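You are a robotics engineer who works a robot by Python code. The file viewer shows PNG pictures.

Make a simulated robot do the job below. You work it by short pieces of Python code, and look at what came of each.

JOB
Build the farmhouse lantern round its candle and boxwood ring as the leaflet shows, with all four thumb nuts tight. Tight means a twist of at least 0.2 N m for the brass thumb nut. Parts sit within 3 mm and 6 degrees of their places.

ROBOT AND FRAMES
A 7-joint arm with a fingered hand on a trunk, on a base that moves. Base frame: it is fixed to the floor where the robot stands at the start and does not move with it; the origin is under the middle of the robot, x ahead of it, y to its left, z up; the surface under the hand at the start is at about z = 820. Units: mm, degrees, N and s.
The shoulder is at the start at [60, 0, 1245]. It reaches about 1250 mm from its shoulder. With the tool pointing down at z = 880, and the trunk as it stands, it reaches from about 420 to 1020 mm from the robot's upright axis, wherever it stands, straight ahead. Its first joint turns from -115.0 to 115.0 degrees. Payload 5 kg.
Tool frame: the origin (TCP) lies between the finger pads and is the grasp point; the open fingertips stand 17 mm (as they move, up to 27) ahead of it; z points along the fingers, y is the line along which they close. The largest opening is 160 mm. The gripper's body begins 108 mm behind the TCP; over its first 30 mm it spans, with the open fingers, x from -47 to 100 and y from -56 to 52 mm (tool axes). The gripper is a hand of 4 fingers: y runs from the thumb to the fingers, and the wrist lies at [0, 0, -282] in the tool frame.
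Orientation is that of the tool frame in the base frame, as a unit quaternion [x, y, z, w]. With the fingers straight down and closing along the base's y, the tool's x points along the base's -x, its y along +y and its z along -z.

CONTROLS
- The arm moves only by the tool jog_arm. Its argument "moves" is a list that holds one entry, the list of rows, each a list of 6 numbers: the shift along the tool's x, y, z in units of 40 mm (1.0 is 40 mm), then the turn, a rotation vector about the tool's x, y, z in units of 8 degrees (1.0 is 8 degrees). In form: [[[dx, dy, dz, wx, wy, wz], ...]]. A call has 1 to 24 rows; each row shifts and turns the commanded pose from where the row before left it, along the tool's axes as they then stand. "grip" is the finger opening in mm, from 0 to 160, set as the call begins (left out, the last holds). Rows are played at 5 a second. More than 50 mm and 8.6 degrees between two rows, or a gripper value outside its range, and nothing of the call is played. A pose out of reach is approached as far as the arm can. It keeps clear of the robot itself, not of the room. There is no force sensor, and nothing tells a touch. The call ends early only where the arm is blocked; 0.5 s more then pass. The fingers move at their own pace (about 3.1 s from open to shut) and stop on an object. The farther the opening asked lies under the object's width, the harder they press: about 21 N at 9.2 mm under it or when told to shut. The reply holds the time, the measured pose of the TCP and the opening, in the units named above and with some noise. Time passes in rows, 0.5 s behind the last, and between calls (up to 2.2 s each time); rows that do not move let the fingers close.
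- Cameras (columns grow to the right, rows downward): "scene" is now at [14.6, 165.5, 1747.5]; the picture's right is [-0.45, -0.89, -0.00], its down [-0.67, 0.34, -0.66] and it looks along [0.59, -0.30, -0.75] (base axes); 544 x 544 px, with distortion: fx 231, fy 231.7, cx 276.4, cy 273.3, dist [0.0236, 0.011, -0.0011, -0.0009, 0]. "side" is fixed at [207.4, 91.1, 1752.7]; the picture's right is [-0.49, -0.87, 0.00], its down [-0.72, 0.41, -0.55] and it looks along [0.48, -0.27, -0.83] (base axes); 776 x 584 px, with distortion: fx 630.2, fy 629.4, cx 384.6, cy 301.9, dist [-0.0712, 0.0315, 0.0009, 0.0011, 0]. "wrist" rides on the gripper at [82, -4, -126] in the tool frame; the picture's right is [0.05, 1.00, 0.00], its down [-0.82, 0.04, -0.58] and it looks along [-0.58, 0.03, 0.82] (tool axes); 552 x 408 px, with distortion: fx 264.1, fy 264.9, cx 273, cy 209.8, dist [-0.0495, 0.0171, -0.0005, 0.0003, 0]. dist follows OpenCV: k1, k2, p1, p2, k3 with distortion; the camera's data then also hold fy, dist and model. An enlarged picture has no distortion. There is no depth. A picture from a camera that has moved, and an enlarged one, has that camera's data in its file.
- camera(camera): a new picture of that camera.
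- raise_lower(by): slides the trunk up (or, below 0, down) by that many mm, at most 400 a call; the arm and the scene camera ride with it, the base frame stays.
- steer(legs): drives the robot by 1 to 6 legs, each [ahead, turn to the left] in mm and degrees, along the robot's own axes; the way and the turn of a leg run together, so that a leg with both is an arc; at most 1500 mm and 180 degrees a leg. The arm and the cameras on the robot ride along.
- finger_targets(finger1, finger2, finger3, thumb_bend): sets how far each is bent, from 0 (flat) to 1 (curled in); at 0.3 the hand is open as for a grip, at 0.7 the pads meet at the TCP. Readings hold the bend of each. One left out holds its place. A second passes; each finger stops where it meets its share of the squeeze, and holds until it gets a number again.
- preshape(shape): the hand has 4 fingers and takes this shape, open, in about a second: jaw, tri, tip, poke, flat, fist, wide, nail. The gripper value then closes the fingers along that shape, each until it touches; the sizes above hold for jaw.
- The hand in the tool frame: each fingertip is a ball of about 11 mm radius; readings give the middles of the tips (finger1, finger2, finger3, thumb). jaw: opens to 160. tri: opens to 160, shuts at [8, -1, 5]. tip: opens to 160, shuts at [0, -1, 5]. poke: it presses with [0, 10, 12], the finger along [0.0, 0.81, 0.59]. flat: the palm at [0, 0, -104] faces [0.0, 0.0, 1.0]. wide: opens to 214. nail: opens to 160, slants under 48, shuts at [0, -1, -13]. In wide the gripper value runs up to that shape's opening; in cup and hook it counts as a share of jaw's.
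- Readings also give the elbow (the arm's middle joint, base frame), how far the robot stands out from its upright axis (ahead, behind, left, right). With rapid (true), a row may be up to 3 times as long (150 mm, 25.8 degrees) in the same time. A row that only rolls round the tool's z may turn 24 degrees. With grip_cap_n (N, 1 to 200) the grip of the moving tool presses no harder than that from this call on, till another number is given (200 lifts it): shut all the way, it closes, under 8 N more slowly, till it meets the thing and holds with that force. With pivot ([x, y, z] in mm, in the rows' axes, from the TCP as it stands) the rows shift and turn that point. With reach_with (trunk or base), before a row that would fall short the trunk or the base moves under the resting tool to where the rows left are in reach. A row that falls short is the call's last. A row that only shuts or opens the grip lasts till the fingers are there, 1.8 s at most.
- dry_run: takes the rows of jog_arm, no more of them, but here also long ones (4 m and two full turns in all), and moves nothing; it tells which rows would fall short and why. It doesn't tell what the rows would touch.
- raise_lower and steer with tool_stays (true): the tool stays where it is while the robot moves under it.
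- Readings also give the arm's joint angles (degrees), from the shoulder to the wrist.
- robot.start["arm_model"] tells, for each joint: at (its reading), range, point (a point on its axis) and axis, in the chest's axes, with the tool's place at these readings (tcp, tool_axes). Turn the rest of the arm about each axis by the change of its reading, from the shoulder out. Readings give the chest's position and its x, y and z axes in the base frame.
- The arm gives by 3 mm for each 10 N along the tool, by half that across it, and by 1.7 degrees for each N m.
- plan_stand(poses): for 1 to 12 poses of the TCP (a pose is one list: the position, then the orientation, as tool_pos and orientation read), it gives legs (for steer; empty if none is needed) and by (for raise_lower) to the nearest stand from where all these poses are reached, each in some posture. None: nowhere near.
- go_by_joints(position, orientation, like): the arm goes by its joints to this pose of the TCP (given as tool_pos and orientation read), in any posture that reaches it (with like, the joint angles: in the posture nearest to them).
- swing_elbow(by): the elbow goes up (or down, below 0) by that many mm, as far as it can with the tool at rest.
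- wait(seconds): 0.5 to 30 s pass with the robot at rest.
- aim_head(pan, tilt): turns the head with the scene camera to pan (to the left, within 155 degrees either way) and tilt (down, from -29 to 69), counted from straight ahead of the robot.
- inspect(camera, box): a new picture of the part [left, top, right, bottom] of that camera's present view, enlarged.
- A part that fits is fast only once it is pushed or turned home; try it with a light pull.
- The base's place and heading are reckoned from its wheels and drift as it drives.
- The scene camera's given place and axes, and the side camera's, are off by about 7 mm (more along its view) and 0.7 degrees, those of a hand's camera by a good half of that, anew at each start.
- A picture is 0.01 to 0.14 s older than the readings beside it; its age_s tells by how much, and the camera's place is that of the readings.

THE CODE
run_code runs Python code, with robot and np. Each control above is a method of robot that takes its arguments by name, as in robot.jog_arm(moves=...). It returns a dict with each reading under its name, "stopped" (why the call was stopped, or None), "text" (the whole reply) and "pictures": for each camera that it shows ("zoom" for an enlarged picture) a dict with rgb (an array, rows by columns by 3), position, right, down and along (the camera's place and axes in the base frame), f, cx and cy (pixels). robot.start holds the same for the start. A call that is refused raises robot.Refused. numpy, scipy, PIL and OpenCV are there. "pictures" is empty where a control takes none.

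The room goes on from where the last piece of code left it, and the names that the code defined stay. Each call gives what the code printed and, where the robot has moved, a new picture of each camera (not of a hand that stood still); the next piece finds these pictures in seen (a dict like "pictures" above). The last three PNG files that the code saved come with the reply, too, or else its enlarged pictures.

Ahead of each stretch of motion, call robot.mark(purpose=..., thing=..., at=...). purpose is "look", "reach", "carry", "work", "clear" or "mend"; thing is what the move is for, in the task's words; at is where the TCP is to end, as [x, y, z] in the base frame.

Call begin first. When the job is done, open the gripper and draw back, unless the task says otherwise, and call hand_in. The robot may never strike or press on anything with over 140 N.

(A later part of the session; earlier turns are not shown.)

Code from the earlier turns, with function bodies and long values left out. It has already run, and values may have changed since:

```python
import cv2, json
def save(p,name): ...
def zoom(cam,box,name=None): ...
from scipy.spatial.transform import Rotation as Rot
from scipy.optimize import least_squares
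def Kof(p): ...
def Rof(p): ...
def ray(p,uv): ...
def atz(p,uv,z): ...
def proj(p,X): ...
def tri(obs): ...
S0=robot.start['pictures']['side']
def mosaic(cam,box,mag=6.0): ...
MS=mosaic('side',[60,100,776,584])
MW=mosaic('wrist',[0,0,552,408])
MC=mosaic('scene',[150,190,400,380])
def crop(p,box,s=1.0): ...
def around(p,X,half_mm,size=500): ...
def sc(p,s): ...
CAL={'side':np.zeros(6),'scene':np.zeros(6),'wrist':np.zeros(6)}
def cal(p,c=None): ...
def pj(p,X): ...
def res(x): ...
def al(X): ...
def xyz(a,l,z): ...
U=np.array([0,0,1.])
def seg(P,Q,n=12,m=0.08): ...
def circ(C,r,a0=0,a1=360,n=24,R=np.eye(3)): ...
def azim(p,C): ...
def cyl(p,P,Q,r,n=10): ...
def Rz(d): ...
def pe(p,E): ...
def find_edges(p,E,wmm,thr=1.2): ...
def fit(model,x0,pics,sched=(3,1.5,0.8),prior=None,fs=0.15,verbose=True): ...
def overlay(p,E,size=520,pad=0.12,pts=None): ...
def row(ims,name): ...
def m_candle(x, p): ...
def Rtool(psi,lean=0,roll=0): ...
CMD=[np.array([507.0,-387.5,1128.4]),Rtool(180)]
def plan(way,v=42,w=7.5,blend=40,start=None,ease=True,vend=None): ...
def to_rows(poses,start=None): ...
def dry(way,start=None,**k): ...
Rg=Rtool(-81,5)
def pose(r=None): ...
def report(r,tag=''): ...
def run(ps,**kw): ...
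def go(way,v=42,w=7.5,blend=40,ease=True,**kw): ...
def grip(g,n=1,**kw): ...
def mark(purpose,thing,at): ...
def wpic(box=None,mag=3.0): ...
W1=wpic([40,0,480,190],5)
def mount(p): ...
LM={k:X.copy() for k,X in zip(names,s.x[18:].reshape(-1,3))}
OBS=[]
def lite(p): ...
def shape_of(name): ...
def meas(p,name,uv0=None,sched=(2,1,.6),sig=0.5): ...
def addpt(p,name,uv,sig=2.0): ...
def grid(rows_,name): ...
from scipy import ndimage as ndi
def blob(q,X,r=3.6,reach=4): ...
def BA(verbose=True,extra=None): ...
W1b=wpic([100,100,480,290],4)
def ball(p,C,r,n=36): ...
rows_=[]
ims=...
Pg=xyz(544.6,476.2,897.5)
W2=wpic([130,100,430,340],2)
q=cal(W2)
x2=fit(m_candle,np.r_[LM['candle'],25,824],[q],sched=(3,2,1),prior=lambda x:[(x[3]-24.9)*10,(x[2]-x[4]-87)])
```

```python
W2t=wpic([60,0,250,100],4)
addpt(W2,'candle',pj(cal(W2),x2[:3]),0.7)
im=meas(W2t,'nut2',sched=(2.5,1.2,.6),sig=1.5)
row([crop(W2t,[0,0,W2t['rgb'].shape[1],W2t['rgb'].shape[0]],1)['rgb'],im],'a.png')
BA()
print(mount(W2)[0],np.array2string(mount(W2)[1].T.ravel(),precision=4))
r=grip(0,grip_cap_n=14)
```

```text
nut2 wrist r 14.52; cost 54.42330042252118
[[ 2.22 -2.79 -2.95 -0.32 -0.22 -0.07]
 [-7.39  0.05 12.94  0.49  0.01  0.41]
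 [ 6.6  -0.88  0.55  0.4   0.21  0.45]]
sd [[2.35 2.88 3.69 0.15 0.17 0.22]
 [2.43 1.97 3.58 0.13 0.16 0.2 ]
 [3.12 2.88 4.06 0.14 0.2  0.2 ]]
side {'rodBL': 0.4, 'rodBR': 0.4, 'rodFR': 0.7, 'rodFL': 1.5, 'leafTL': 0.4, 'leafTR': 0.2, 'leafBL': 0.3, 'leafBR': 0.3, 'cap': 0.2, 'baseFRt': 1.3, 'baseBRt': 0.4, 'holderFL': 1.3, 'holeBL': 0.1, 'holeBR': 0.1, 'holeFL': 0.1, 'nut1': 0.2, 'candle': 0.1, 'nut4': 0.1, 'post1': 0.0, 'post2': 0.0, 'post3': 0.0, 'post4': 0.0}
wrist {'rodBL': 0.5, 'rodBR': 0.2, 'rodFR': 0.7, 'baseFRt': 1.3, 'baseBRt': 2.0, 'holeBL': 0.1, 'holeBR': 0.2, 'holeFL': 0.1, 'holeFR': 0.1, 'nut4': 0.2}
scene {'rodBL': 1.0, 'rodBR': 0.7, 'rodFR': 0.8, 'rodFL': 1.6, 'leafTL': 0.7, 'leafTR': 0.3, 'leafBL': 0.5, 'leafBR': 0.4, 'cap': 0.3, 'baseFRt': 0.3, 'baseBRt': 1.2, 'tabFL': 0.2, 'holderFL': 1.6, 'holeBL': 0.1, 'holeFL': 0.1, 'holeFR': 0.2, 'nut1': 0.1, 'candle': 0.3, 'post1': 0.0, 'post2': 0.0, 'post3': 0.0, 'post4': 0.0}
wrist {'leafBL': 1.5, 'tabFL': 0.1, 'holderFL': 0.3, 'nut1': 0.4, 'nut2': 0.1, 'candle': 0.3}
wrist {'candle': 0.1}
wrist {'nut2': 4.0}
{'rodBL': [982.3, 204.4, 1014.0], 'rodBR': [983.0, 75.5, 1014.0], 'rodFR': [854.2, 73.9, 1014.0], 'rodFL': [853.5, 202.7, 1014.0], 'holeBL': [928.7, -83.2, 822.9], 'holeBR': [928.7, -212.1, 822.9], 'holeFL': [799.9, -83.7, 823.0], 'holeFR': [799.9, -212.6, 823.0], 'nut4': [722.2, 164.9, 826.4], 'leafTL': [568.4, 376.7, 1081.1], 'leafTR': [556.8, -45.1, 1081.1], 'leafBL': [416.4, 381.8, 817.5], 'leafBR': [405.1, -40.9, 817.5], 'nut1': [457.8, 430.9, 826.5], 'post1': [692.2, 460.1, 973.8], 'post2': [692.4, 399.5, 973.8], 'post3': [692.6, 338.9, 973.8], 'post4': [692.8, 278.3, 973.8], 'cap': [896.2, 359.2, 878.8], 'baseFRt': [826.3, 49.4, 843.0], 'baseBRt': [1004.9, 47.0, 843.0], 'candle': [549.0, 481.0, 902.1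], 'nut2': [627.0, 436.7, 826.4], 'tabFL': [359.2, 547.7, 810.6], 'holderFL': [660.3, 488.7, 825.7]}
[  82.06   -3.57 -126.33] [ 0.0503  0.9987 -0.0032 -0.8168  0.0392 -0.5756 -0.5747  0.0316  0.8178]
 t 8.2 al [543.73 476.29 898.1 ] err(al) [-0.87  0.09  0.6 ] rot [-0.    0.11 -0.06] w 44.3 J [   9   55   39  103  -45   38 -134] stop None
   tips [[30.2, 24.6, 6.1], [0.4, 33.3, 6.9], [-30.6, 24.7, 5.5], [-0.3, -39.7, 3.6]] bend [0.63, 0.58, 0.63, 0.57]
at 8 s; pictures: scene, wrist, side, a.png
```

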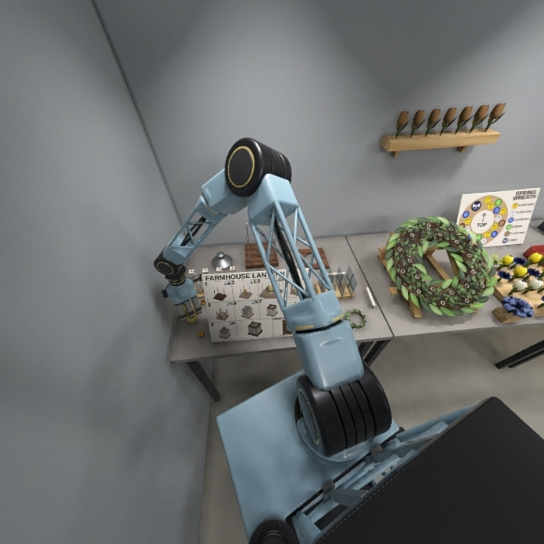

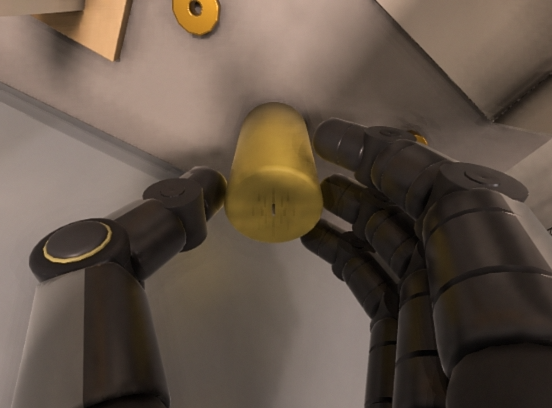

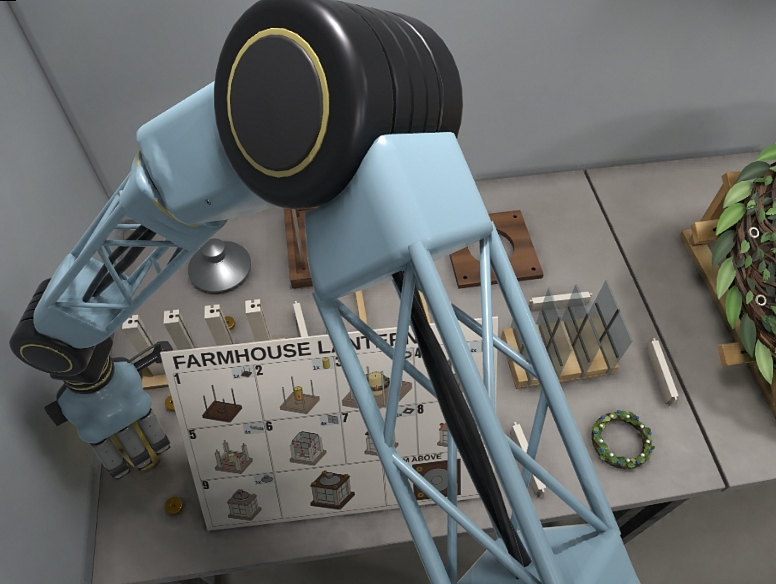

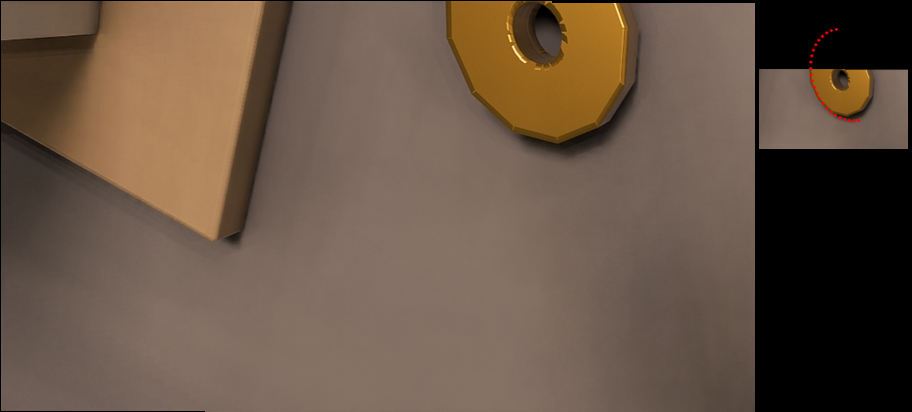

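```python
OBS[:]=[o for o in OBS if not (o[0] is W2t['_lite'])]
addpt(W2t,'nut2',(539,31),3); addpt(W2t,'holderFL',(215,239),4)
BA()
W3=wpic([130,90,430,320],2); q=cal(W3)
def m_candleT(x,p): # top centre, tilt x,y, r, h  (free pose)
    R=Rot.from_rotvec(np.radians([x[3],x[4],0])).as_matrix(); T=np.array(x[:3]);B=T-R[:,2]*x[6];az=azim(p,T)
    return np.vstack([circ(T,x[5]-.6,az+100,az+260,16,R),circ(B,x[5],az-70,az+70,14,R),cyl(p,B+8*R[:,2],T-8*R[:,2],x[5])])
x3=fit(m_candleT,np.r_[LM['candle'],0,0,25,87],[q],sched=(3,2,1),prior=lambda x:[(x[5]-25)*10,(x[6]-87.5),x[3]*.3,x[4]*.3])
t,R=W3['tool']; print(al(x3[:3]),x3[3:],'in tool',R.T@(x3[:3]-t), R.T@(x3[:3]-20*U-t))
row([overlay(q,m_candleT(x3,q),500,.8)],'a.png')
```

```text
cost 35.16516699115189
[[ 1.3  -2.34 -2.37 -0.29 -0.19 -0.12]
 [-6.52  0.34 12.71  0.48 -0.01  0.34]
 [ 5.7  -0.72  1.33  0.42  0.24  0.4 ]]
sd [[2.25 2.8  3.49 0.14 0.17 0.22]
 [2.13 1.96 3.49 0.11 0.16 0.2 ]
 [3.01 2.86 3.78 0.14 0.2  0.2 ]]
side {'rodBL': 0.4, 'rodBR': 0.4, 'rodFR': 0.7, 'rodFL': 1.5, 'leafTL': 0.4, 'leafTR': 0.2, 'leafBL': 0.3, 'leafBR': 0.3, 'cap': 0.1, 'baseFRt': 1.3, 'baseBRt': 0.4, 'holderFL': 1.3, 'holeBL': 0.1, 'holeBR': 0.1, 'holeFL': 0.1, 'nut1': 0.1, 'candle': 0.1, 'nut4': 0.1, 'post1': 0.0, 'post2': 0.0, 'post3': 0.0, 'post4': 0.0}
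wrist {'rodBL': 0.4, 'rodBR': 0.2, 'rodFR': 0.7, 'baseFRt': 1.3, 'baseBRt': 2.0, 'holeBL': 0.1, 'holeBR': 0.2, 'holeFL': 0.1, 'holeFR': 0.1, 'nut4': 0.1}
scene {'rodBL': 0.9, 'rodBR': 0.7, 'rodFR': 0.8, 'rodFL': 1.7, 'leafTL': 0.7, 'leafTR': 0.3, 'leafBL': 0.5, 'leafBR': 0.4, 'cap': 0.2, 'baseFRt': 0.3, 'baseBRt': 1.2, 'tabFL': 0.3, 'holderFL': 1.3, 'holeBL': 0.0, 'holeFL': 0.1, 'holeFR': 0.2, 'nut1': 0.1, 'candle': 0.3, 'post1': 0.0, 'post2': 0.0, 'post3': 0.0, 'post4': 0.0}
wrist {'leafBL': 1.4, 'tabFL': 0.3, 'holderFL': 1.2, 'nut1': 0.3, 'nut2': 0.1, 'candle': 0.4}
wrist {'candle': 0.2}
wrist {'nut2': 2.3, 'holderFL': 1.2}
{'rodBL': [981.4, 204.8, 1014.6], 'rodBR': [982.2, 76.1, 1014.6], 'rodFR': [853.5, 74.4, 1014.6], 'rodFL': [852.7, 203.1, 1014.6], 'holeBL': [928.2, -82.6, 823.8], 'holeBR': [928.3, -211.4, 823.8], 'holeFL': [799.5, -83.2, 823.9], 'holeFR': [799.7, -212.0, 823.8], 'nut4': [721.8, 165.1, 827.1], 'leafTL': [567.7, 376.6, 1081.6], 'leafTR': [556.6, -44.4, 1081.6], 'leafBL': [416.2, 381.5, 818.1], 'leafBR': [405.2, -40.6, 818.1], 'nut1': [457.5, 430.5, 827.1], 'post1': [691.4, 459.8, 974.3], 'post2': [691.6, 399.4, 974.3], 'post3': [691.9, 338.9, 974.3], 'post4': [692.1, 278.4, 974.3], 'cap': [895.2, 359.2, 879.5], 'baseFRt': [825.7, 49.8, 843.8], 'baseBRt': [1004.1, 47.5, 843.8], 'candle': [548.5, 480.6, 902.7], 'nut2': [626.6, 436.7, 827.1], 'tabFL': [358.9, 547.2, 811.3], 'holderFL': [660.7, 488.6, 824.3]}
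  wrist found 50 / 50 inl 48 med 0.04
[548.46 478.97 905.42] [-0.07  0.3  25.   87.48] in tool [-0.61 -5.42 -7.3 ] [ 1.15 -5.46 12.62]
at 8 s; pictures: a.png
```

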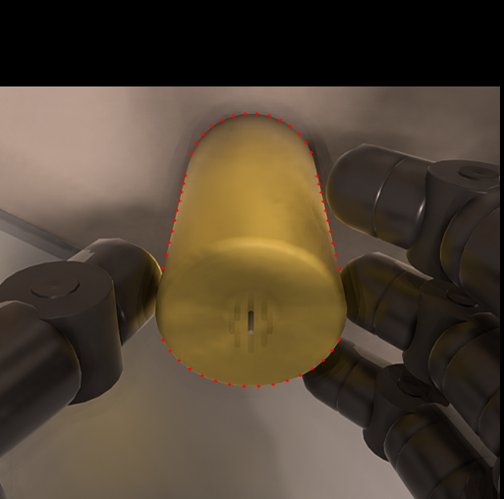

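```python
for p in (W2,W3):
    print(p['position'],np.array2string(np.r_[p['right'],p['along']],precision=4),p['tool'][0],np.array2string(Rot.from_matrix(p['tool'][1]).as_quat(),precision=4))
for k in ('side','scene','wrist'): print(k,lite(seen[k]))
for p in (MW,W1,W2,W3):
    if 'cmd' in p:
        t,R=p['cmd']; print('vs cmd',R.T@(p['position']-t),np.array2string((R.T@Rof(p).T).T.ravel(),precision=4))
```

```text
[ 696.2  158.6 1016.5] [-0.9786 -0.2061 -0.0012 -0.1323  0.6325 -0.7632] [678.1 249.9 898. ] [ 0.7597 -0.6487 -0.034  -0.029 ]
[ 696.4  158.5 1016.7] [-0.9787 -0.2057 -0.0012 -0.132   0.6323 -0.7634] [678.3 249.8 898.1] [ 0.7593 -0.6493 -0.034  -0.028 ]
side {'position': array([ 207.4,   91.1, 1752.7]), 'right': array([-0.49, -0.87,  0.  ]), 'down': array([-0.72,  0.41, -0.55]), 'along': array([ 0.48, -0.27, -0.83]), 'f': 630.2, 'cx': 384.6, 'cy': 301.9, 'fy': 629.4, 'dist': array([-0.07,  0.03,  0.  ,  0.  ,  0.  ]), 'model': 'radial', 'age_s': 0.081}
scene {'position': array([  14.7,  165.9, 1747.7]), 'right': array([-0.45, -0.89,  0.  ]), 'down': array([-0.67,  0.34, -0.66]), 'along': array([ 0.59, -0.3 , -0.75]), 'f': 231.0, 'cx': 276.4, 'cy': 273.3, 'fy': 231.7, 'dist': array([ 0.02,  0.01, -0.  , -0.  ,  0.  ]), 'model': 'radial', 'age_s': 0.087}
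wrist {'position': array([ 696.4,  158.5, 1016.7]), 'right': array([-0.98, -0.21, -0.  ]), 'down': array([-0.16,  0.75,  0.65]), 'along': array([-0.13,  0.63, -0.76]), 'f': 264.1, 'cx': 273.0, 'cy': 209.8, 'fy': 264.9, 'dist': array([-0.05,  0.02, -0.  ,  0.  ,  0.  ]), 'model': 'radial', 'age_s': 0.098}
vs cmd [  82.24   -5.69 -126.65] [ 0.0513  0.9987 -0.0031 -0.8161  0.0401 -0.5766 -0.5757  0.0321  0.8171]
vs cmd [  81.64   -2.7  -126.6 ] [ 0.0504  0.9987 -0.0032 -0.8156  0.0393 -0.5773 -0.5764  0.0317  0.8165]
vs cmd [  81.75   -2.88 -126.81] [ 0.05    0.9987 -0.0032 -0.8158  0.039  -0.577  -0.5762  0.0314  0.8167]
at 8 s; pictures: none, as the robot has not moved
```

```python
Rc=Rtool(159.3,5)
mark('carry','candle',xyz(913,142,925))
r=go([(xyz(545,475,930),Rg),(xyz(552,468,1085),Rg),(xyz(660,400,1125),Rtool(255,5)),(xyz(912,142,1112),Rc)],v=[22,40,42,42],blend=[30,60,100,0])
print(r['fingertips'])
W4=wpic([60,0,480,300],4)
save(crop(W4,[0,0,W4['rgb'].shape[1],W4['rgb'].shape[0]],0.6),'a.png')
```

```text
t 13.5 al [ 911.81  140.5  1112.4 ] err(al) [-0.19 -1.5   0.4 ] rot [ 0.08  0.12 -0.05] w 0.1 J [ 22  50  18  66 -16  62 -73] stop None
[[30.1, 0.0, 3.2], [0.1, 9.6, 7.8], [-29.5, -0.5, 3.0], [0.0, -8.7, 3.0]]
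at 14 s; pictures: scene, wrist, side, a.png
```

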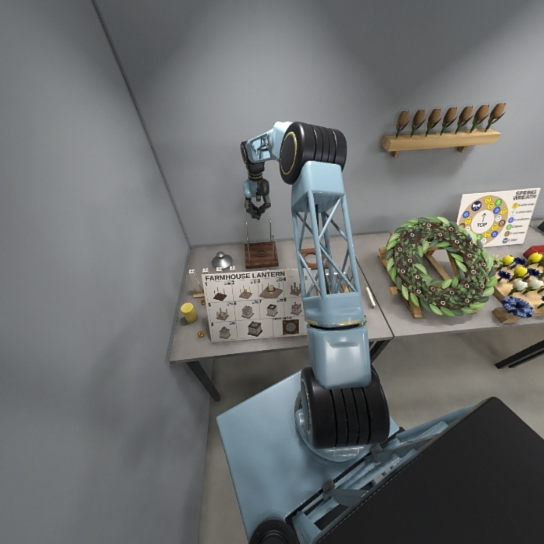

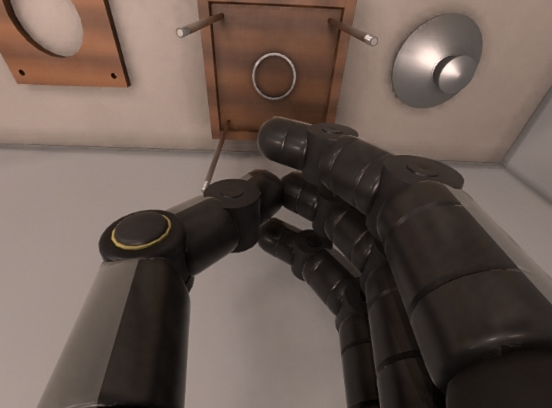

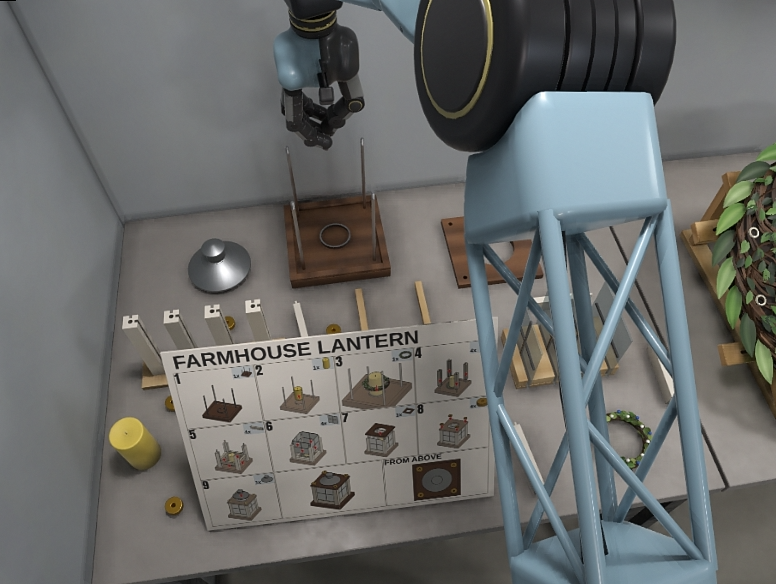

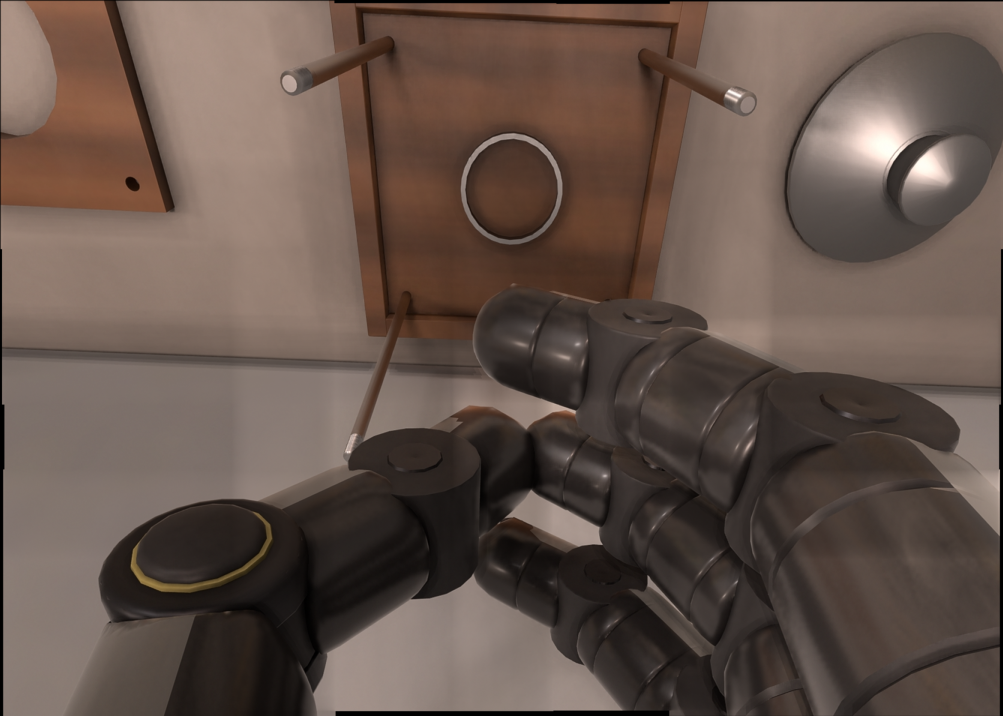

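```python
W4=wpic([0,0,500,220],6)
q=cal(W4); ims=[]
for uv in [(292,82),(745,101),(352,452)]:
    pass
S1=mosaic('side',[100,400,200,480],6)
q0=cal(W4,np.array([-2,2.2,9,.25,-.1,.25]))
for k in ('rodFR','rodFL','rodBR'): ims.append(around(q0,LM[k]+np.array([-4,1,4]),12,300)['rgb'])
ims2=[around(cal(MS),LM[k]-3*U,10,225)['rgb'] for k in ('rodFR','rodFL','rodBR','rodBL')]
grid([ims,ims2],'a.png')
row([around(cal(MS),LM['candle']-40*U,70,350)['rgb'],around(cal(S1),LM['candle']-40*U,70,350)['rgb']],'b.png')
print(mount(W4)[0],np.array2string(mount(W4)[1].T.ravel(),precision=4))
```

```text
[  81.33   -3.26 -125.88] [ 0.0481  0.9988 -0.0024 -0.8153  0.0379 -0.5778 -0.577   0.0297  0.8162]
at 14 s; pictures: a.png, b.png
```

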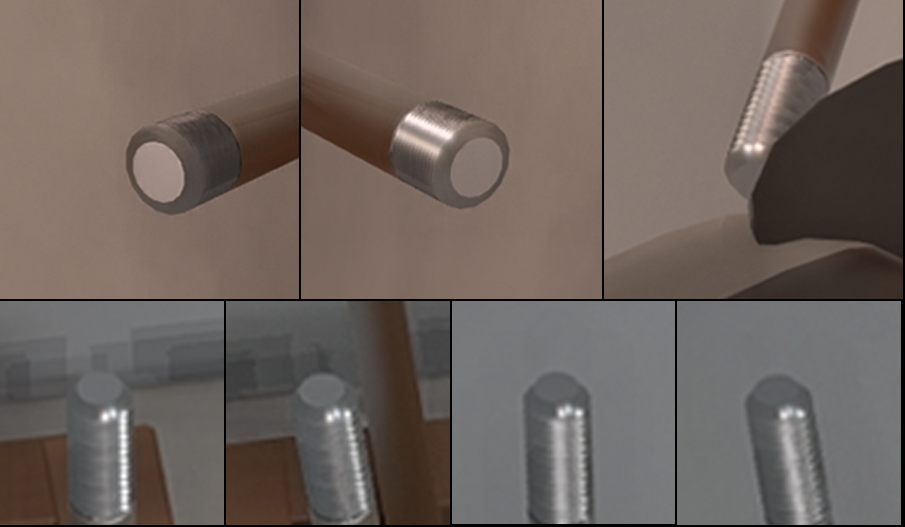

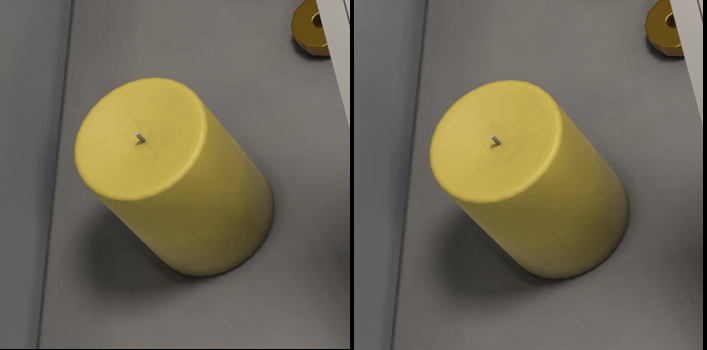

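```python
YAWL=-20.65
def shape_of(name):
    if name.startswith('hole'): return lambda X,r,p: circ(X,r,n=20), 3.8
    if name.startswith('nut'): return lambda X,r,p: circ(X,r,azim(p,X)+85,azim(p,X)+275,n=24), 12.4
    if name.startswith('post'): return lambda X,r,p: circ(X,r,n=20), 3.55
    if name.startswith('rod'): return lambda X,r,p: np.vstack([circ(X,2.0,n=20),cyl(p,X-2*U,X-15*U,r,6)]), 3.0
    if name=='candle': return lambda X,r,p: circ(X,r,n=36), 24.4
    if name=='cup': return lambda X,r,p: np.vstack([circ(X,r,n=30),circ(X,r-2.4,n=30)]), 28.6
    if name.startswith(('base','rim','plate')):
        k=name.replace('base','').replace('rim','').replace('plate',''); sa=1 if k[0]=='F' else -1; sl=1 if k[1]=='R' else -1; R=Rz(YAWL)
        return lambda X,r,p: np.vstack([seg(X,X+sa*18*R[:,0],10,.15),seg(X,X+sl*18*R[:,1],10,.15)]), 1.0
def meas(p,name,uv0=None,sched=(2,1,.6),sig=0.5,add=True,c=None):
    q=cal(p,c); X=LM[name] if uv0 is None else atz(q,uv0,LM[name][2]); f,r0=shape_of(name)
    m=lambda x,pp: f(np.array([x[0],x[1],X[2]]),x[2],pp)
    x=fit(m,[X[0],X[1],r0],[q],sched=sched,prior=lambda x:[(x[2]-r0)*1.0,(x[0]-X[0])*.01,(x[1]-X[1])*.01],verbose=False)
    if add:
        p.setdefault('_lite',lite(p)); OBS[:]=[o for o in OBS if not(o[0] is p['_lite'] and o[1]==name)]
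        OBS.append((p['_lite'],name,pj(q,[x[0],x[1],X[2]]),sig))
    im=overlay(q,m(x,q),130,0.5); cv2.putText(im,name,(2,10),0,.38,(255,255,0),1); return im
def BA(verbose=True,extra=None,sp=(0.3,0.04)):
    cnt={}
    for o in OBS: cnt[o[1]]=cnt.get(o[1],0)+1
    nm=[k for k in LM if cnt.get(k,0)>=2]; pics={}
    for o in OBS:
        if o[1] in nm: pics.setdefault(id(o[0]),(o[0],[]))[1].append(o)
    G=[(p,np.array([nm.index(o[1]) for o in L]),np.array([o[2] for o in L]),np.array([o[3] for o in L])) for p,L in pics.values()]
    keys=sorted({tuple(p['position']) for p,*_ in G if p['cam']=='wrist'}); n0=18+6*len(keys)
    def rs(x,parts=False):
        C={'side':x[:6],'wrist':x[6:12],'scene':x[12:18]}; N=x[18:n0].reshape(-1,6); XX=x[n0:].reshape(-1,3); X=dict(zip(nm,XX)); r=[]
        for p,i,uv,sg in G:
            q=cal(p,C[p['cam']]+(N[keys.index(tuple(p['position']))] if p['cam']=='wrist' else 0)); e=(pj(q,XX[i])-uv)
            if parts:
                mm={nm[j]:round(float(np.linalg.norm(d)*((XX[j]-q['position'])@q['along'])/q['f']),1) for j,d in zip(i,e)}
                print(p['cam'],'n',len(mm),'med',np.median(list(mm.values())),{k:v for k,v in mm.items() if v>.5})
            r.append((e/sg[:,None]).ravel())
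        r+=[x[:3]/[5,5,8],x[3:6]/.5,(x[6:9]-[0,2.2,0])/[3,.7,6],x[9:12]/.3,x[12:15]/[5,5,8],x[15:18]/.5,(N/np.r_[[sp[0]]*3,[sp[1]]*3]).ravel()]
        for g in (['rodBL','rodBR','rodFR','rodFL'],['holeBL','holeBR','holeFR','holeFL'],['post1','post2','post3','post4'],['leafTL','leafTR'],['leafBL','leafBR'],['baseFRt','baseBRt','baseFLt','baseBLt','rimFR','rimFL','rimBR','rimBL'],['nut1','nut2','nut3','nut4']):
            z=np.array([X[k][2] for k in g if k in X]); r.append((z-z.mean())/0.1)
        d=np.array([np.linalg.norm(X[g[i]]-X[g[(i+1)%4]]) for g in (['rodBL','rodBR','rodFR','rodFL'],['holeBL','holeBR','holeFR','holeFL']) for i in range(4)])
        r.append((d-np.mean(d))/0.1); r.append([(np.linalg.norm(X['rodBL']-X['rodFR'])-np.linalg.norm(X['rodBR']-X['rodFL']))/.15])
        if 'cup' in X: r.append((X['cup']-np.mean([X['rod'+k] for k in('BL','BR','FL','FR')],0))[:2]/.15)
        if extra: r.append(extra(X))
        return np.concatenate(r)
    s=least_squares(rs,np.r_[CAL['side'],CAL['wrist'],CAL['scene'],np.zeros(6*len(keys)),np.array([LM[k] for k in nm]).ravel()],loss='soft_l1',x_scale='jac',max_nfev=60)
    CAL['side'],CAL['wrist'],CAL['scene']=s.x[:6].copy(),s.x[6:12].copy(),s.x[12:18].copy()
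    for k,X in zip(nm,s.x[n0:].reshape(-1,3)): LM[k]=X.copy()
    if verbose:
        print('cost',round(s.cost,1)); print(s.x[:18].reshape(3,6)); print('sd wrist',np.sqrt(np.diag(np.linalg.inv(s.jac.T@s.jac)))[6:12]); print('noise rms',np.sqrt((s.x[18:n0].reshape(-1,6)**2).mean(0))); rs(s.x,True)
        print({k:al(LM[k]).round(1).tolist() for k in nm if verbose is True or k.startswith(verbose)})
ctr=np.mean([LM['rod'+k] for k in('BL','BR','FL','FR')],0); RL=Rz(YAWL); zr=LM['baseFRt'][2]
LM['cup']=np.r_[ctr[:2],zr+1]
for k,(sa,sl) in dict(FL=(-1,1),FR=(-1,-1),BL=(1,1),BR=(1,-1)).items():
    LM['rim'+k]=np.r_[(ctr+RL@[sa*77,sl*77,0])[:2],zr]; LM['base'+k+'t']=np.r_[(ctr+RL@[sa*89.5,sl*89.5,0])[:2],zr]
OBS[:]=[o for o in OBS if not o[1].startswith(('rod','base'))]
def uvc(q,X,half,size,uv): # pixel in an 'around' crop -> pixel in q
    c=around(q,X,half,size); return pj(q,atz(c,uv,X[2]))
r1=[meas(MS,k,uvc(cal(MS),LM[k]-3*U,10,225,uv),sched=(.7,.4)) for k,uv in zip(('rodFR','rodFL','rodBR','rodBL'),((99,88),(95,89),(104,86),(101,89)))]
r1+=[meas(MS,k) for k in ('cup','baseFRt','baseFLt','baseBRt','baseBLt','rimFR','rimFL')]
r2=[meas(W4,k,uvc(q0,LM[k]+np.array([-4,1,4]),12,300,uv),sched=(.7,.4),sig=1) for k,uv in zip(('rodFR','rodFL'),((159,172),(174,168)))]
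r2+=[meas(W4,k,sched=(5,3,1.5,.6),sig=1) for k in ('cup','baseBRt','rimFR','rimFL','holeBL')]
r3=[meas(MW,k,sched=(1.5,.8,.5),sig=.7) for k in ('rodFR','rodBR','rodBL','cup','baseFRt','baseBRt')]+[meas(MC,k,sched=(1.5,.8,.5),sig=.7) for k in ('rodFR','rodFL','cup','baseFRt','baseFLt')]
grid([r1,r2,r3],'a.png')
```

```text
at 14 s; pictures: a.png
```

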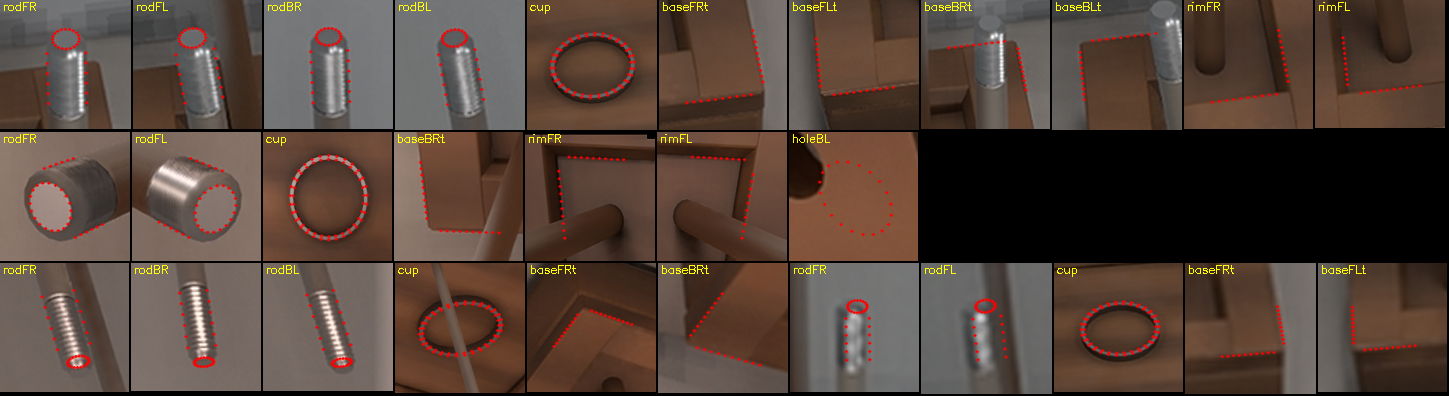

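```python
def drop(p,*pre): OBS[:]=[o for o in OBS if not(o[0] is p['_lite'] and o[1].startswith(pre))]
drop(W4,'rim'); drop(MC,'rod')
OBS[:]=[(o[0],o[1],o[2],1.5) if (o[0] is MW['_lite'] and o[1].startswith('rod')) else o for o in OBS]
im=meas(W4,'holeBL',blob(cal(W4),LM['holeBL'],3.8,14),sched=(.8,.5),sig=.7)
drop(W1,'nut2'); addpt(W1,'nut2',(483*2,25*2),2)
BA()
grid([[im]],'a.png')
```

```text
cost 26.0
[[ 1.54 -0.07 -3.14 -0.02 -0.16 -0.14]
 [-1.43  2.23  6.89  0.29 -0.26  0.21]
 [ 5.1  -0.46  2.22  0.64  0.3   0.36]]
sd wrist [0.66 0.68 1.29 0.06 0.07 0.07]
noise rms [0.42 0.81 0.2  0.02 0.01 0.02]
side n 24 med 0.0 {'holderFL': 1.8}
scene n 19 med 0.1 {'leafTL': 0.8, 'tabFL': 0.7, 'holderFL': 0.8}
wrist n 6 med 0.45 {'leafBL': 1.0, 'holderFL': 0.6}
wrist n 11 med 0.1 {'rodFR': 1.8, 'rodBL': 0.9}
wrist n 1 med 0.1 {}
wrist n 2 med 0.35 {}
wrist n 5 med 0.0 {}
{'rodBL': [975.5, 204.4, 1024.0], 'rodBR': [976.6, 76.6, 1024.0], 'rodFR': [848.8, 75.5, 1024.0], 'rodFL': [847.7, 203.3, 1024.0], 'holeBL': [923.3, -81.5, 835.1], 'holeBR': [923.7, -209.2, 835.1], 'holeFL': [795.5, -82.0, 835.1], 'holeFR': [795.9, -209.8, 835.1], 'nut4': [718.9, 164.0, 836.7], 'leafTL': [563.9, 373.5, 1090.0], 'leafTR': [553.2, -43.0, 1090.0], 'leafBL': [415.7, 378.4, 827.5], 'leafBR': [404.9, -39.8, 827.5], 'nut1': [456.4, 426.9, 836.7], 'post1': [687.4, 456.0, 983.4], 'post2': [687.7, 396.2, 983.4], 'post3': [688.0, 336.3, 983.4], 'post4': [688.3, 276.4, 983.4], 'cap': [890.7, 356.5, 889.3], 'baseFRt': [823.3, 49.5, 854.2], 'baseBRt': [1002.9, 51.1, 854.2], 'candle': [546.3, 476.5, 911.5], 'nut2': [623.7, 432.2, 836.7], 'tabFL': [358.8, 542.6, 820.9], 'holderFL': [657.2, 484.4, 834.4], 'cup': [912.2, 140.1, 854.7], 'baseFLt': [821.6, 228.7, 854.2]}
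at 14 s; pictures: a.png
```

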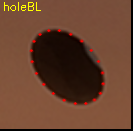

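```python
Pg=xyz(546.0,476.0,889)
mark('mend','candle',Pg)
r=go([(xyz(660,400,1130),Rtool(255,5)),(xyz(546,472,1128),Rg),(xyz(546,475,1000),Rg),(Pg+25*U,Rg),(Pg,Rg)],v=[42,40,40,36,16],blend=[100,40,40,30,0],grip=76,grip_cap_n=200)
r=grip(0); r=grip(0,3)
```

```text
t 19.9 al [546.85 477.92 887.6 ] err(al) [ 0.85  1.92 -1.4 ] rot [-0.08 -0.11 -0.16] w 75.9 J [   8   55   38  102  -46   37 -134] stop None
 t 21.8 al [546.98 477.86 888.  ] err(al) [ 0.98  1.86 -1.  ] rot [-0.12 -0.22 -0.16] w 40.7 J [   8   55   38  102  -46   37 -134] stop None
   tips [[30.1, 25.1, 5.5], [0.3, 36.6, 6.8], [-29.6, 23.6, 6.0], [-0.6, -36.1, 3.9]] bend [0.63, 0.57, 0.63, 0.58]
 t 22.9 al [547.11 477.8  887.9 ] err(al) [ 1.11  1.8  -1.1 ] rot [-0.12 -0.22 -0.16] w 33.1 J [   8   55   38  102  -46   37 -134] stop None
   tips [[29.7, 14.6, 5.8], [-0.2, 34.0, 5.9], [-30.4, 15.9, 6.6], [0.5, -34.5, 3.7]] bend [0.68, 0.58, 0.67, 0.59]
at 23 s; pictures: scene, wrist, side
```

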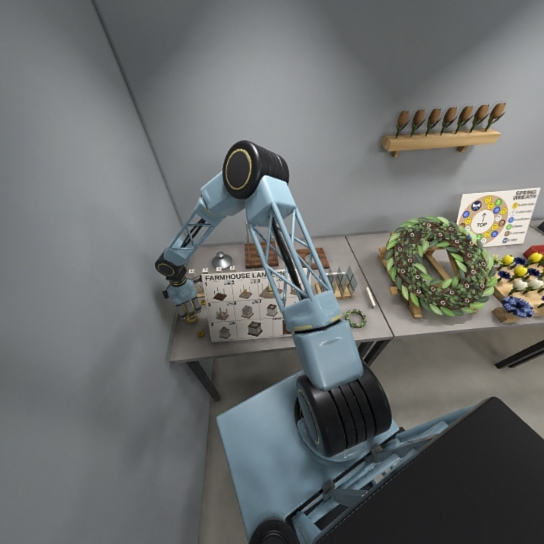

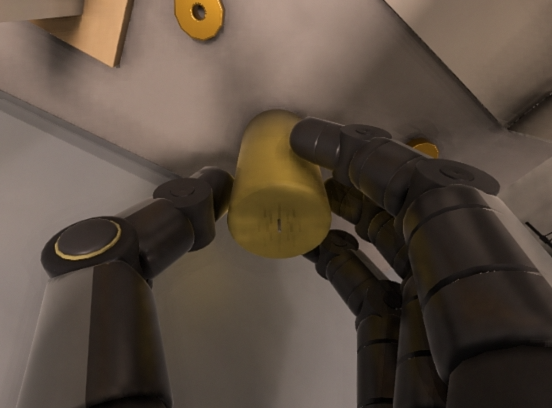

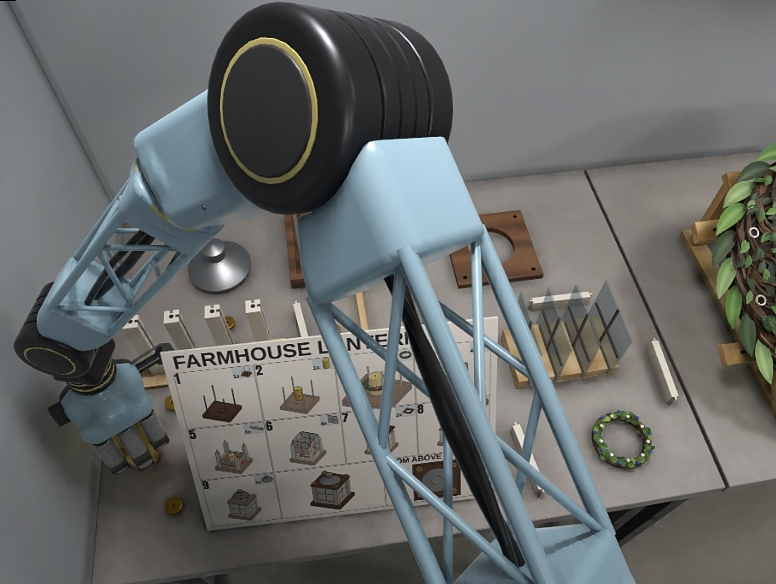

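```python
W5=wpic([60,0,250,100],4)
def vs(p):
    t,R=p['cmd']; print('cam vs cmd',R.T@(p['position']-t),'vs reading',mount(p)[0])
vs(W5); vs(W4)
q=cal(W5); row([overlay(q,np.vstack([circ(LM['nut2'],3),circ(LM['nut2'],12.4)]),300,.3),around(q,LM['holderFL'],15,300)['rgb']],'a.png')
mark('carry','candle',xyz(912,140,913))
r=go([(Pg+35*U,Rg)],v=14); print(r['fingertips'])
```

```text
cam vs cmd [  81.52   -5.54 -125.18] vs reading [  82.88   -4.2  -126.05]
cam vs cmd [  81.22   -4.85 -126.46] vs reading [  81.33   -3.26 -125.88]
 t 24.3 al [547.17 475.15 922.2 ] err(al) [ 1.17 -0.85 -1.8 ] rot [-0.12 -0.22 -0.16] w 32.4 J [   9   53   40  103  -44   39 -135] stop None
[[29.3, 14.0, 5.5], [-0.2, 34.0, 5.9], [-30.3, 15.6, 5.7], [0.2, -32.5, 4.5]]
at 24 s; pictures: scene, wrist, side, a.png
```

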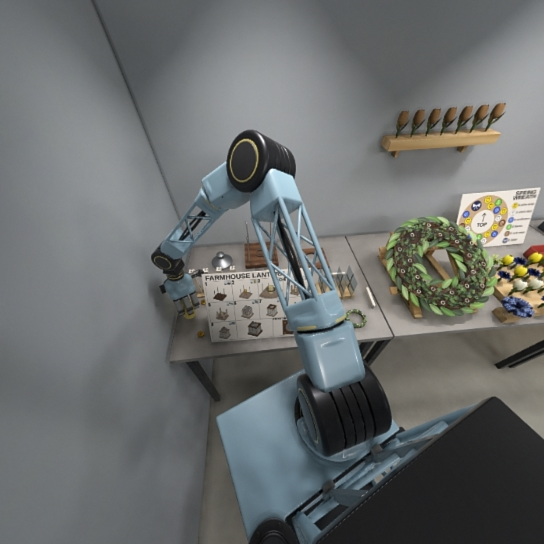

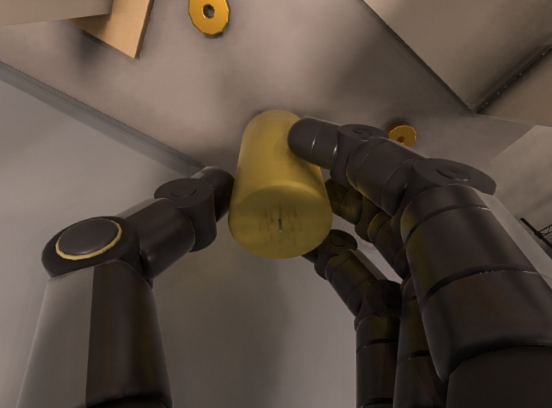

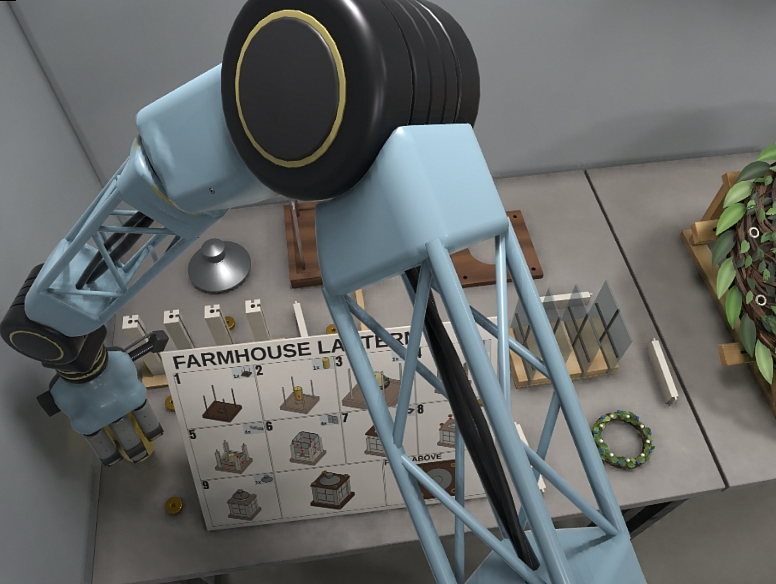

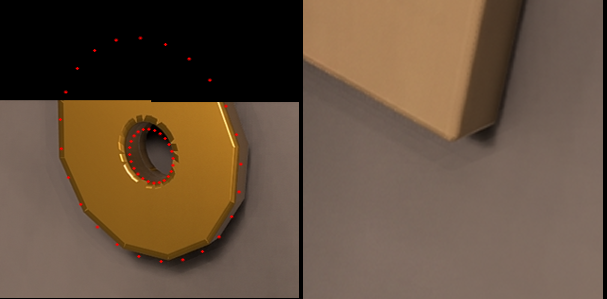

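```python
Rc=Rtool(159.4,5)
r=go([(xyz(552,468,1095),Rg),(xyz(660,400,1130),Rtool(255,5)),(xyz(912.2,140.1,1125),Rc),(xyz(912.2,140.1,1000),Rc),(xyz(912.2,140.1,930),Rc)],v=[40,42,42,36,24],blend=[60,100,35,30,0])
print(r['fingertips'])
W6=wpic([130,0,430,300],3); vs(W6)
S6=mosaic('side',[270,130,400,290],6)
row([crop(W6,[0,0,W6['rgb'].shape[1],W6['rgb'].shape[0]],0.7)['rgb'],crop(S6,[0,0,S6['rgb'].shape[1],S6['rgb'].shape[0]],0.7)['rgb']],'a.png')
```

```text
t 31.0 al [912.85 137.79 929.7 ] err(al) [ 0.65 -2.31 -0.3 ] rot [ 0.02 -0.24  0.07] w 31.8 J [ 22  60  16  69 -20  48 -71] stop None
[[29.3, 14.0, 5.5], [-0.2, 34.0, 5.9], [-30.3, 15.6, 5.7], [0.2, -32.5, 4.5]]
cam vs cmd [  80.59   -5.44 -125.7 ] vs reading [  80.67   -2.97 -126.4 ]
at 31 s; pictures: scene, wrist, side, a.png
```

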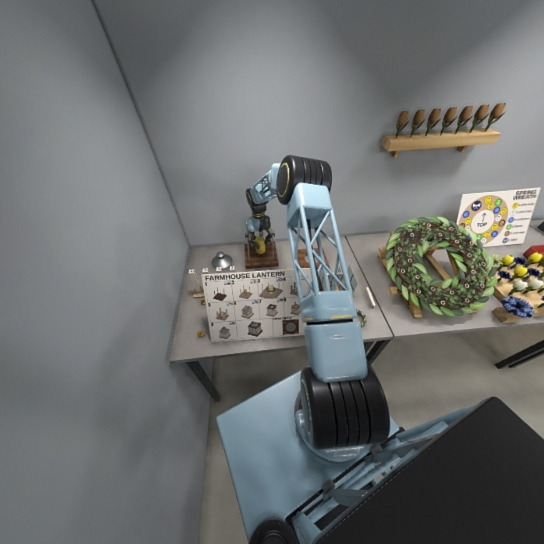

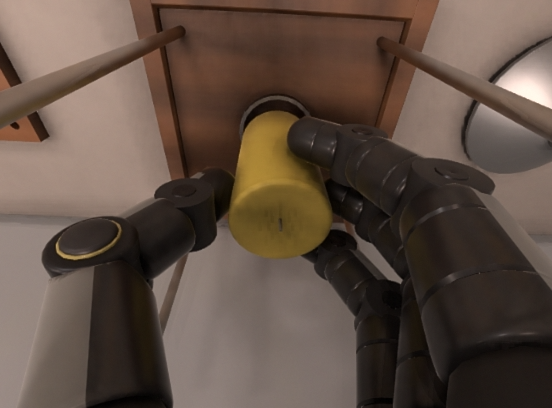

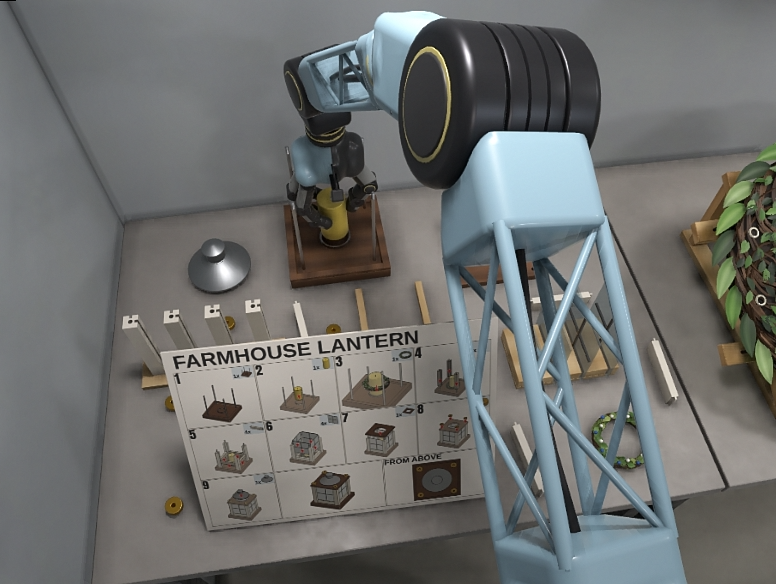

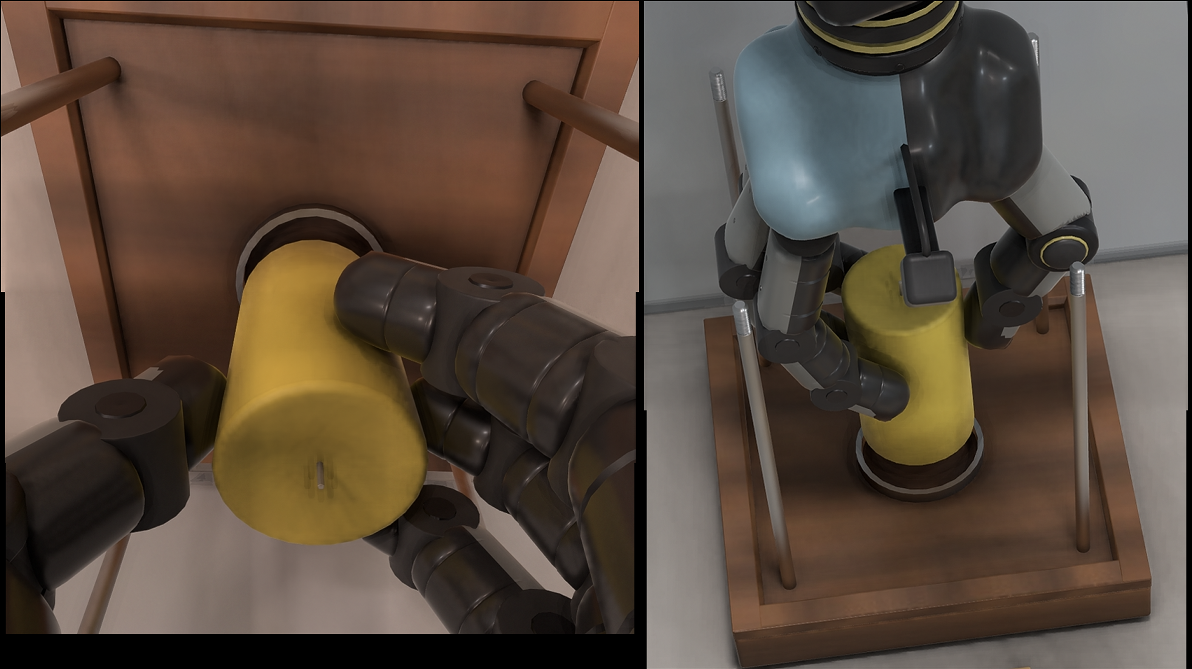

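```python
qW,qS=cal(W6),cal(S6)
def m_c2(x,p):
    R=Rot.from_rotvec(np.radians([x[3],x[4],0])).as_matrix(); B=np.array(x[:3]);T=B+R[:,2]*87.3;az=azim(p,T)
    return np.vstack([circ(T,24.4,az+100,az+260,16,R),circ(B,24.8,az-75,az+(75 if p['cam']=='side' else 75),20,R),cyl(p,B+4*R[:,2],T-8*R[:,2],25,12)])
xc=fit(m_c2,np.r_[xyz(912.5,139.5,866),0,0],[qW,qS],sched=(3,1.5,.8)); print('bottom',al(xc[:3]),xc[3:])
def m_cup(x,p):
    C=np.array([x[0],x[1],x[2]]); az=azim(p,C)
    return np.vstack([circ(C,x[3],az-90,az+90,24),circ(C,x[4],az-90,az+90,24)])
xu=fit(m_cup,np.r_[LM['cup'],28.6,26.3],[qW,qS],sched=(1.2,.7)); print('cup',al(xu[:3]),xu[3:])
def m_feet(x,p):
    E=[]
    for k in('rodFL','rodFR'):
        X=LM[k]+np.array([x[0],x[1],0]); X=np.r_[X[:2],x[2]]; az=azim(p,X); E+=[circ(X,3,az-80,az+80,10),cyl(p,X+3*U,X+60*U,3,8)]
    return np.vstack(E)
xf=fit(m_feet,[0,0,849],[qW,qS],sched=(2,1,.6)); print('feet',xf)
row([overlay(p,np.vstack([m_c2(xc,p),m_cup(xu,p)]),420) for p in (qW,qS)]+[overlay(qW,m_feet(xf,qW)[:26],420)],'a.png')
```

```text
wrist found 52 / 60 inl 51 med 0.06
  side found 49 / 60 inl 27 med 0.23
bottom [915.2  139.49 866.07] [-1.43 -0.96]
  wrist found 40 / 48 inl 36 med 0.12
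  side found 48 / 48 inl 46 med 0.06
cup [912.37 139.99 854.45] [28.52 25.89]
  wrist found 52 / 52 inl 42 med 0.11
  side found 50 / 52 inl 49 med 0.04
feet [  0.52  -0.06 848.06]
at 31 s; pictures: a.png
```

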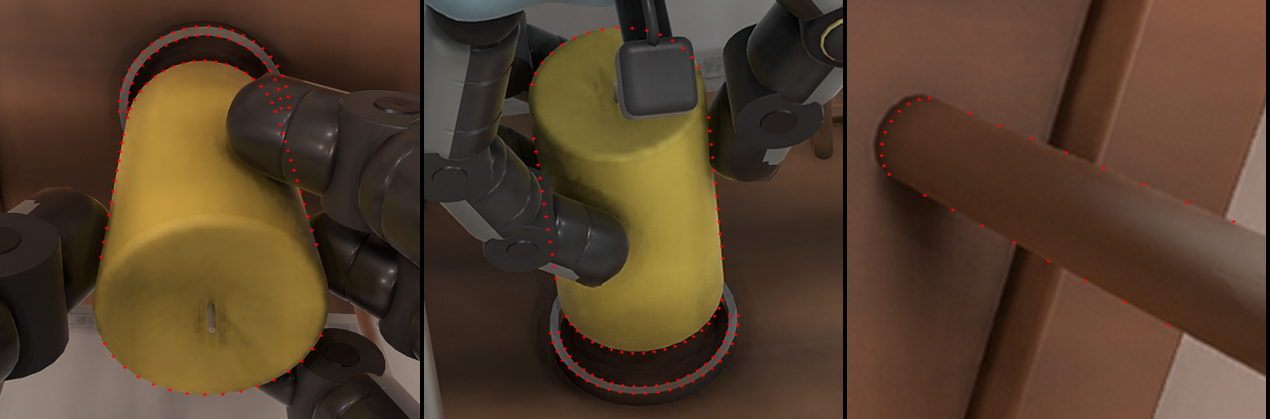

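```python
def moved(dp,rv=(0,0,0),pivot=None,base=None):
    p,R=base or CMD; Q=Rot.from_rotvec(np.radians(rv)).as_matrix(); pv=p if pivot is None else np.array(pivot)
    return (pv+Q@(p-pv)+np.array(dp),Q@R)
tgt=np.r_[xu[:2],857.5]
r=go([moved(tgt-xc[:3],(-xc[3],-xc[4],0),xc[:3])],v=8)
def two(X,halfW=50,halfS=50,magW=4):
    """zoomed wrist and side pictures round X"""
    w=robot.camera(camera='wrist')['pictures']['wrist']; w['cam']='wrist'; out=[]
    for cam,p,h,mg in (('wrist',w,halfW,magW),('side',dict(S0,cam='side'),halfS,6)):
        q=cal(p); uv=proj(q,X); d=(np.array(X)-q['position'])@q['along']; hp=h*q['f']/d; box=[uv[0]-hp,uv[1]-hp,uv[0]+hp,uv[1]+hp]
        out.append(cal(wpic(box,mg) if cam=='wrist' else mosaic(cam,box,mg)))
    return out
qW,qS=two(tgt+45*U,62,65,2.2); vs(qW) if False else None
xc=fit(m_c2,np.r_[tgt,0,0],[qW,qS],sched=(2,1.2,.7)); print('bottom',al(xc[:3]),xc[3:])
xu2=fit(m_cup,xu,[qW,qS],sched=(1,.6),prior=lambda x:(x[2:]-xu[2:])*5); print('cup',al(xu2[:3]))
row([overlay(p,np.vstack([m_c2(xc,p),m_cup(xu2,p)]),420) for p in (qW,qS)],'a.png')
```

```text
t 32.0 al [912.14 138.8  921.6 ] err(al) [ 1.19 -0.69  0.12] rot [0.11 0.07 0.12] w 31.8 J [ 22  62  17  67 -19  50 -72] stop None
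  wrist found 44 / 60 inl 31 med 0.08
  side found 39 / 60 inl 19 med 0.3
bottom [911.85 139.39 856.6 ] [-0.2   1.66]
  wrist found 30 / 48 inl 13 med 0.33
  side found 48 / 48 inl 48 med 0.04
cup [912.24 140.09 854.45]
at 32 s; pictures: scene, wrist, side, a.png
```

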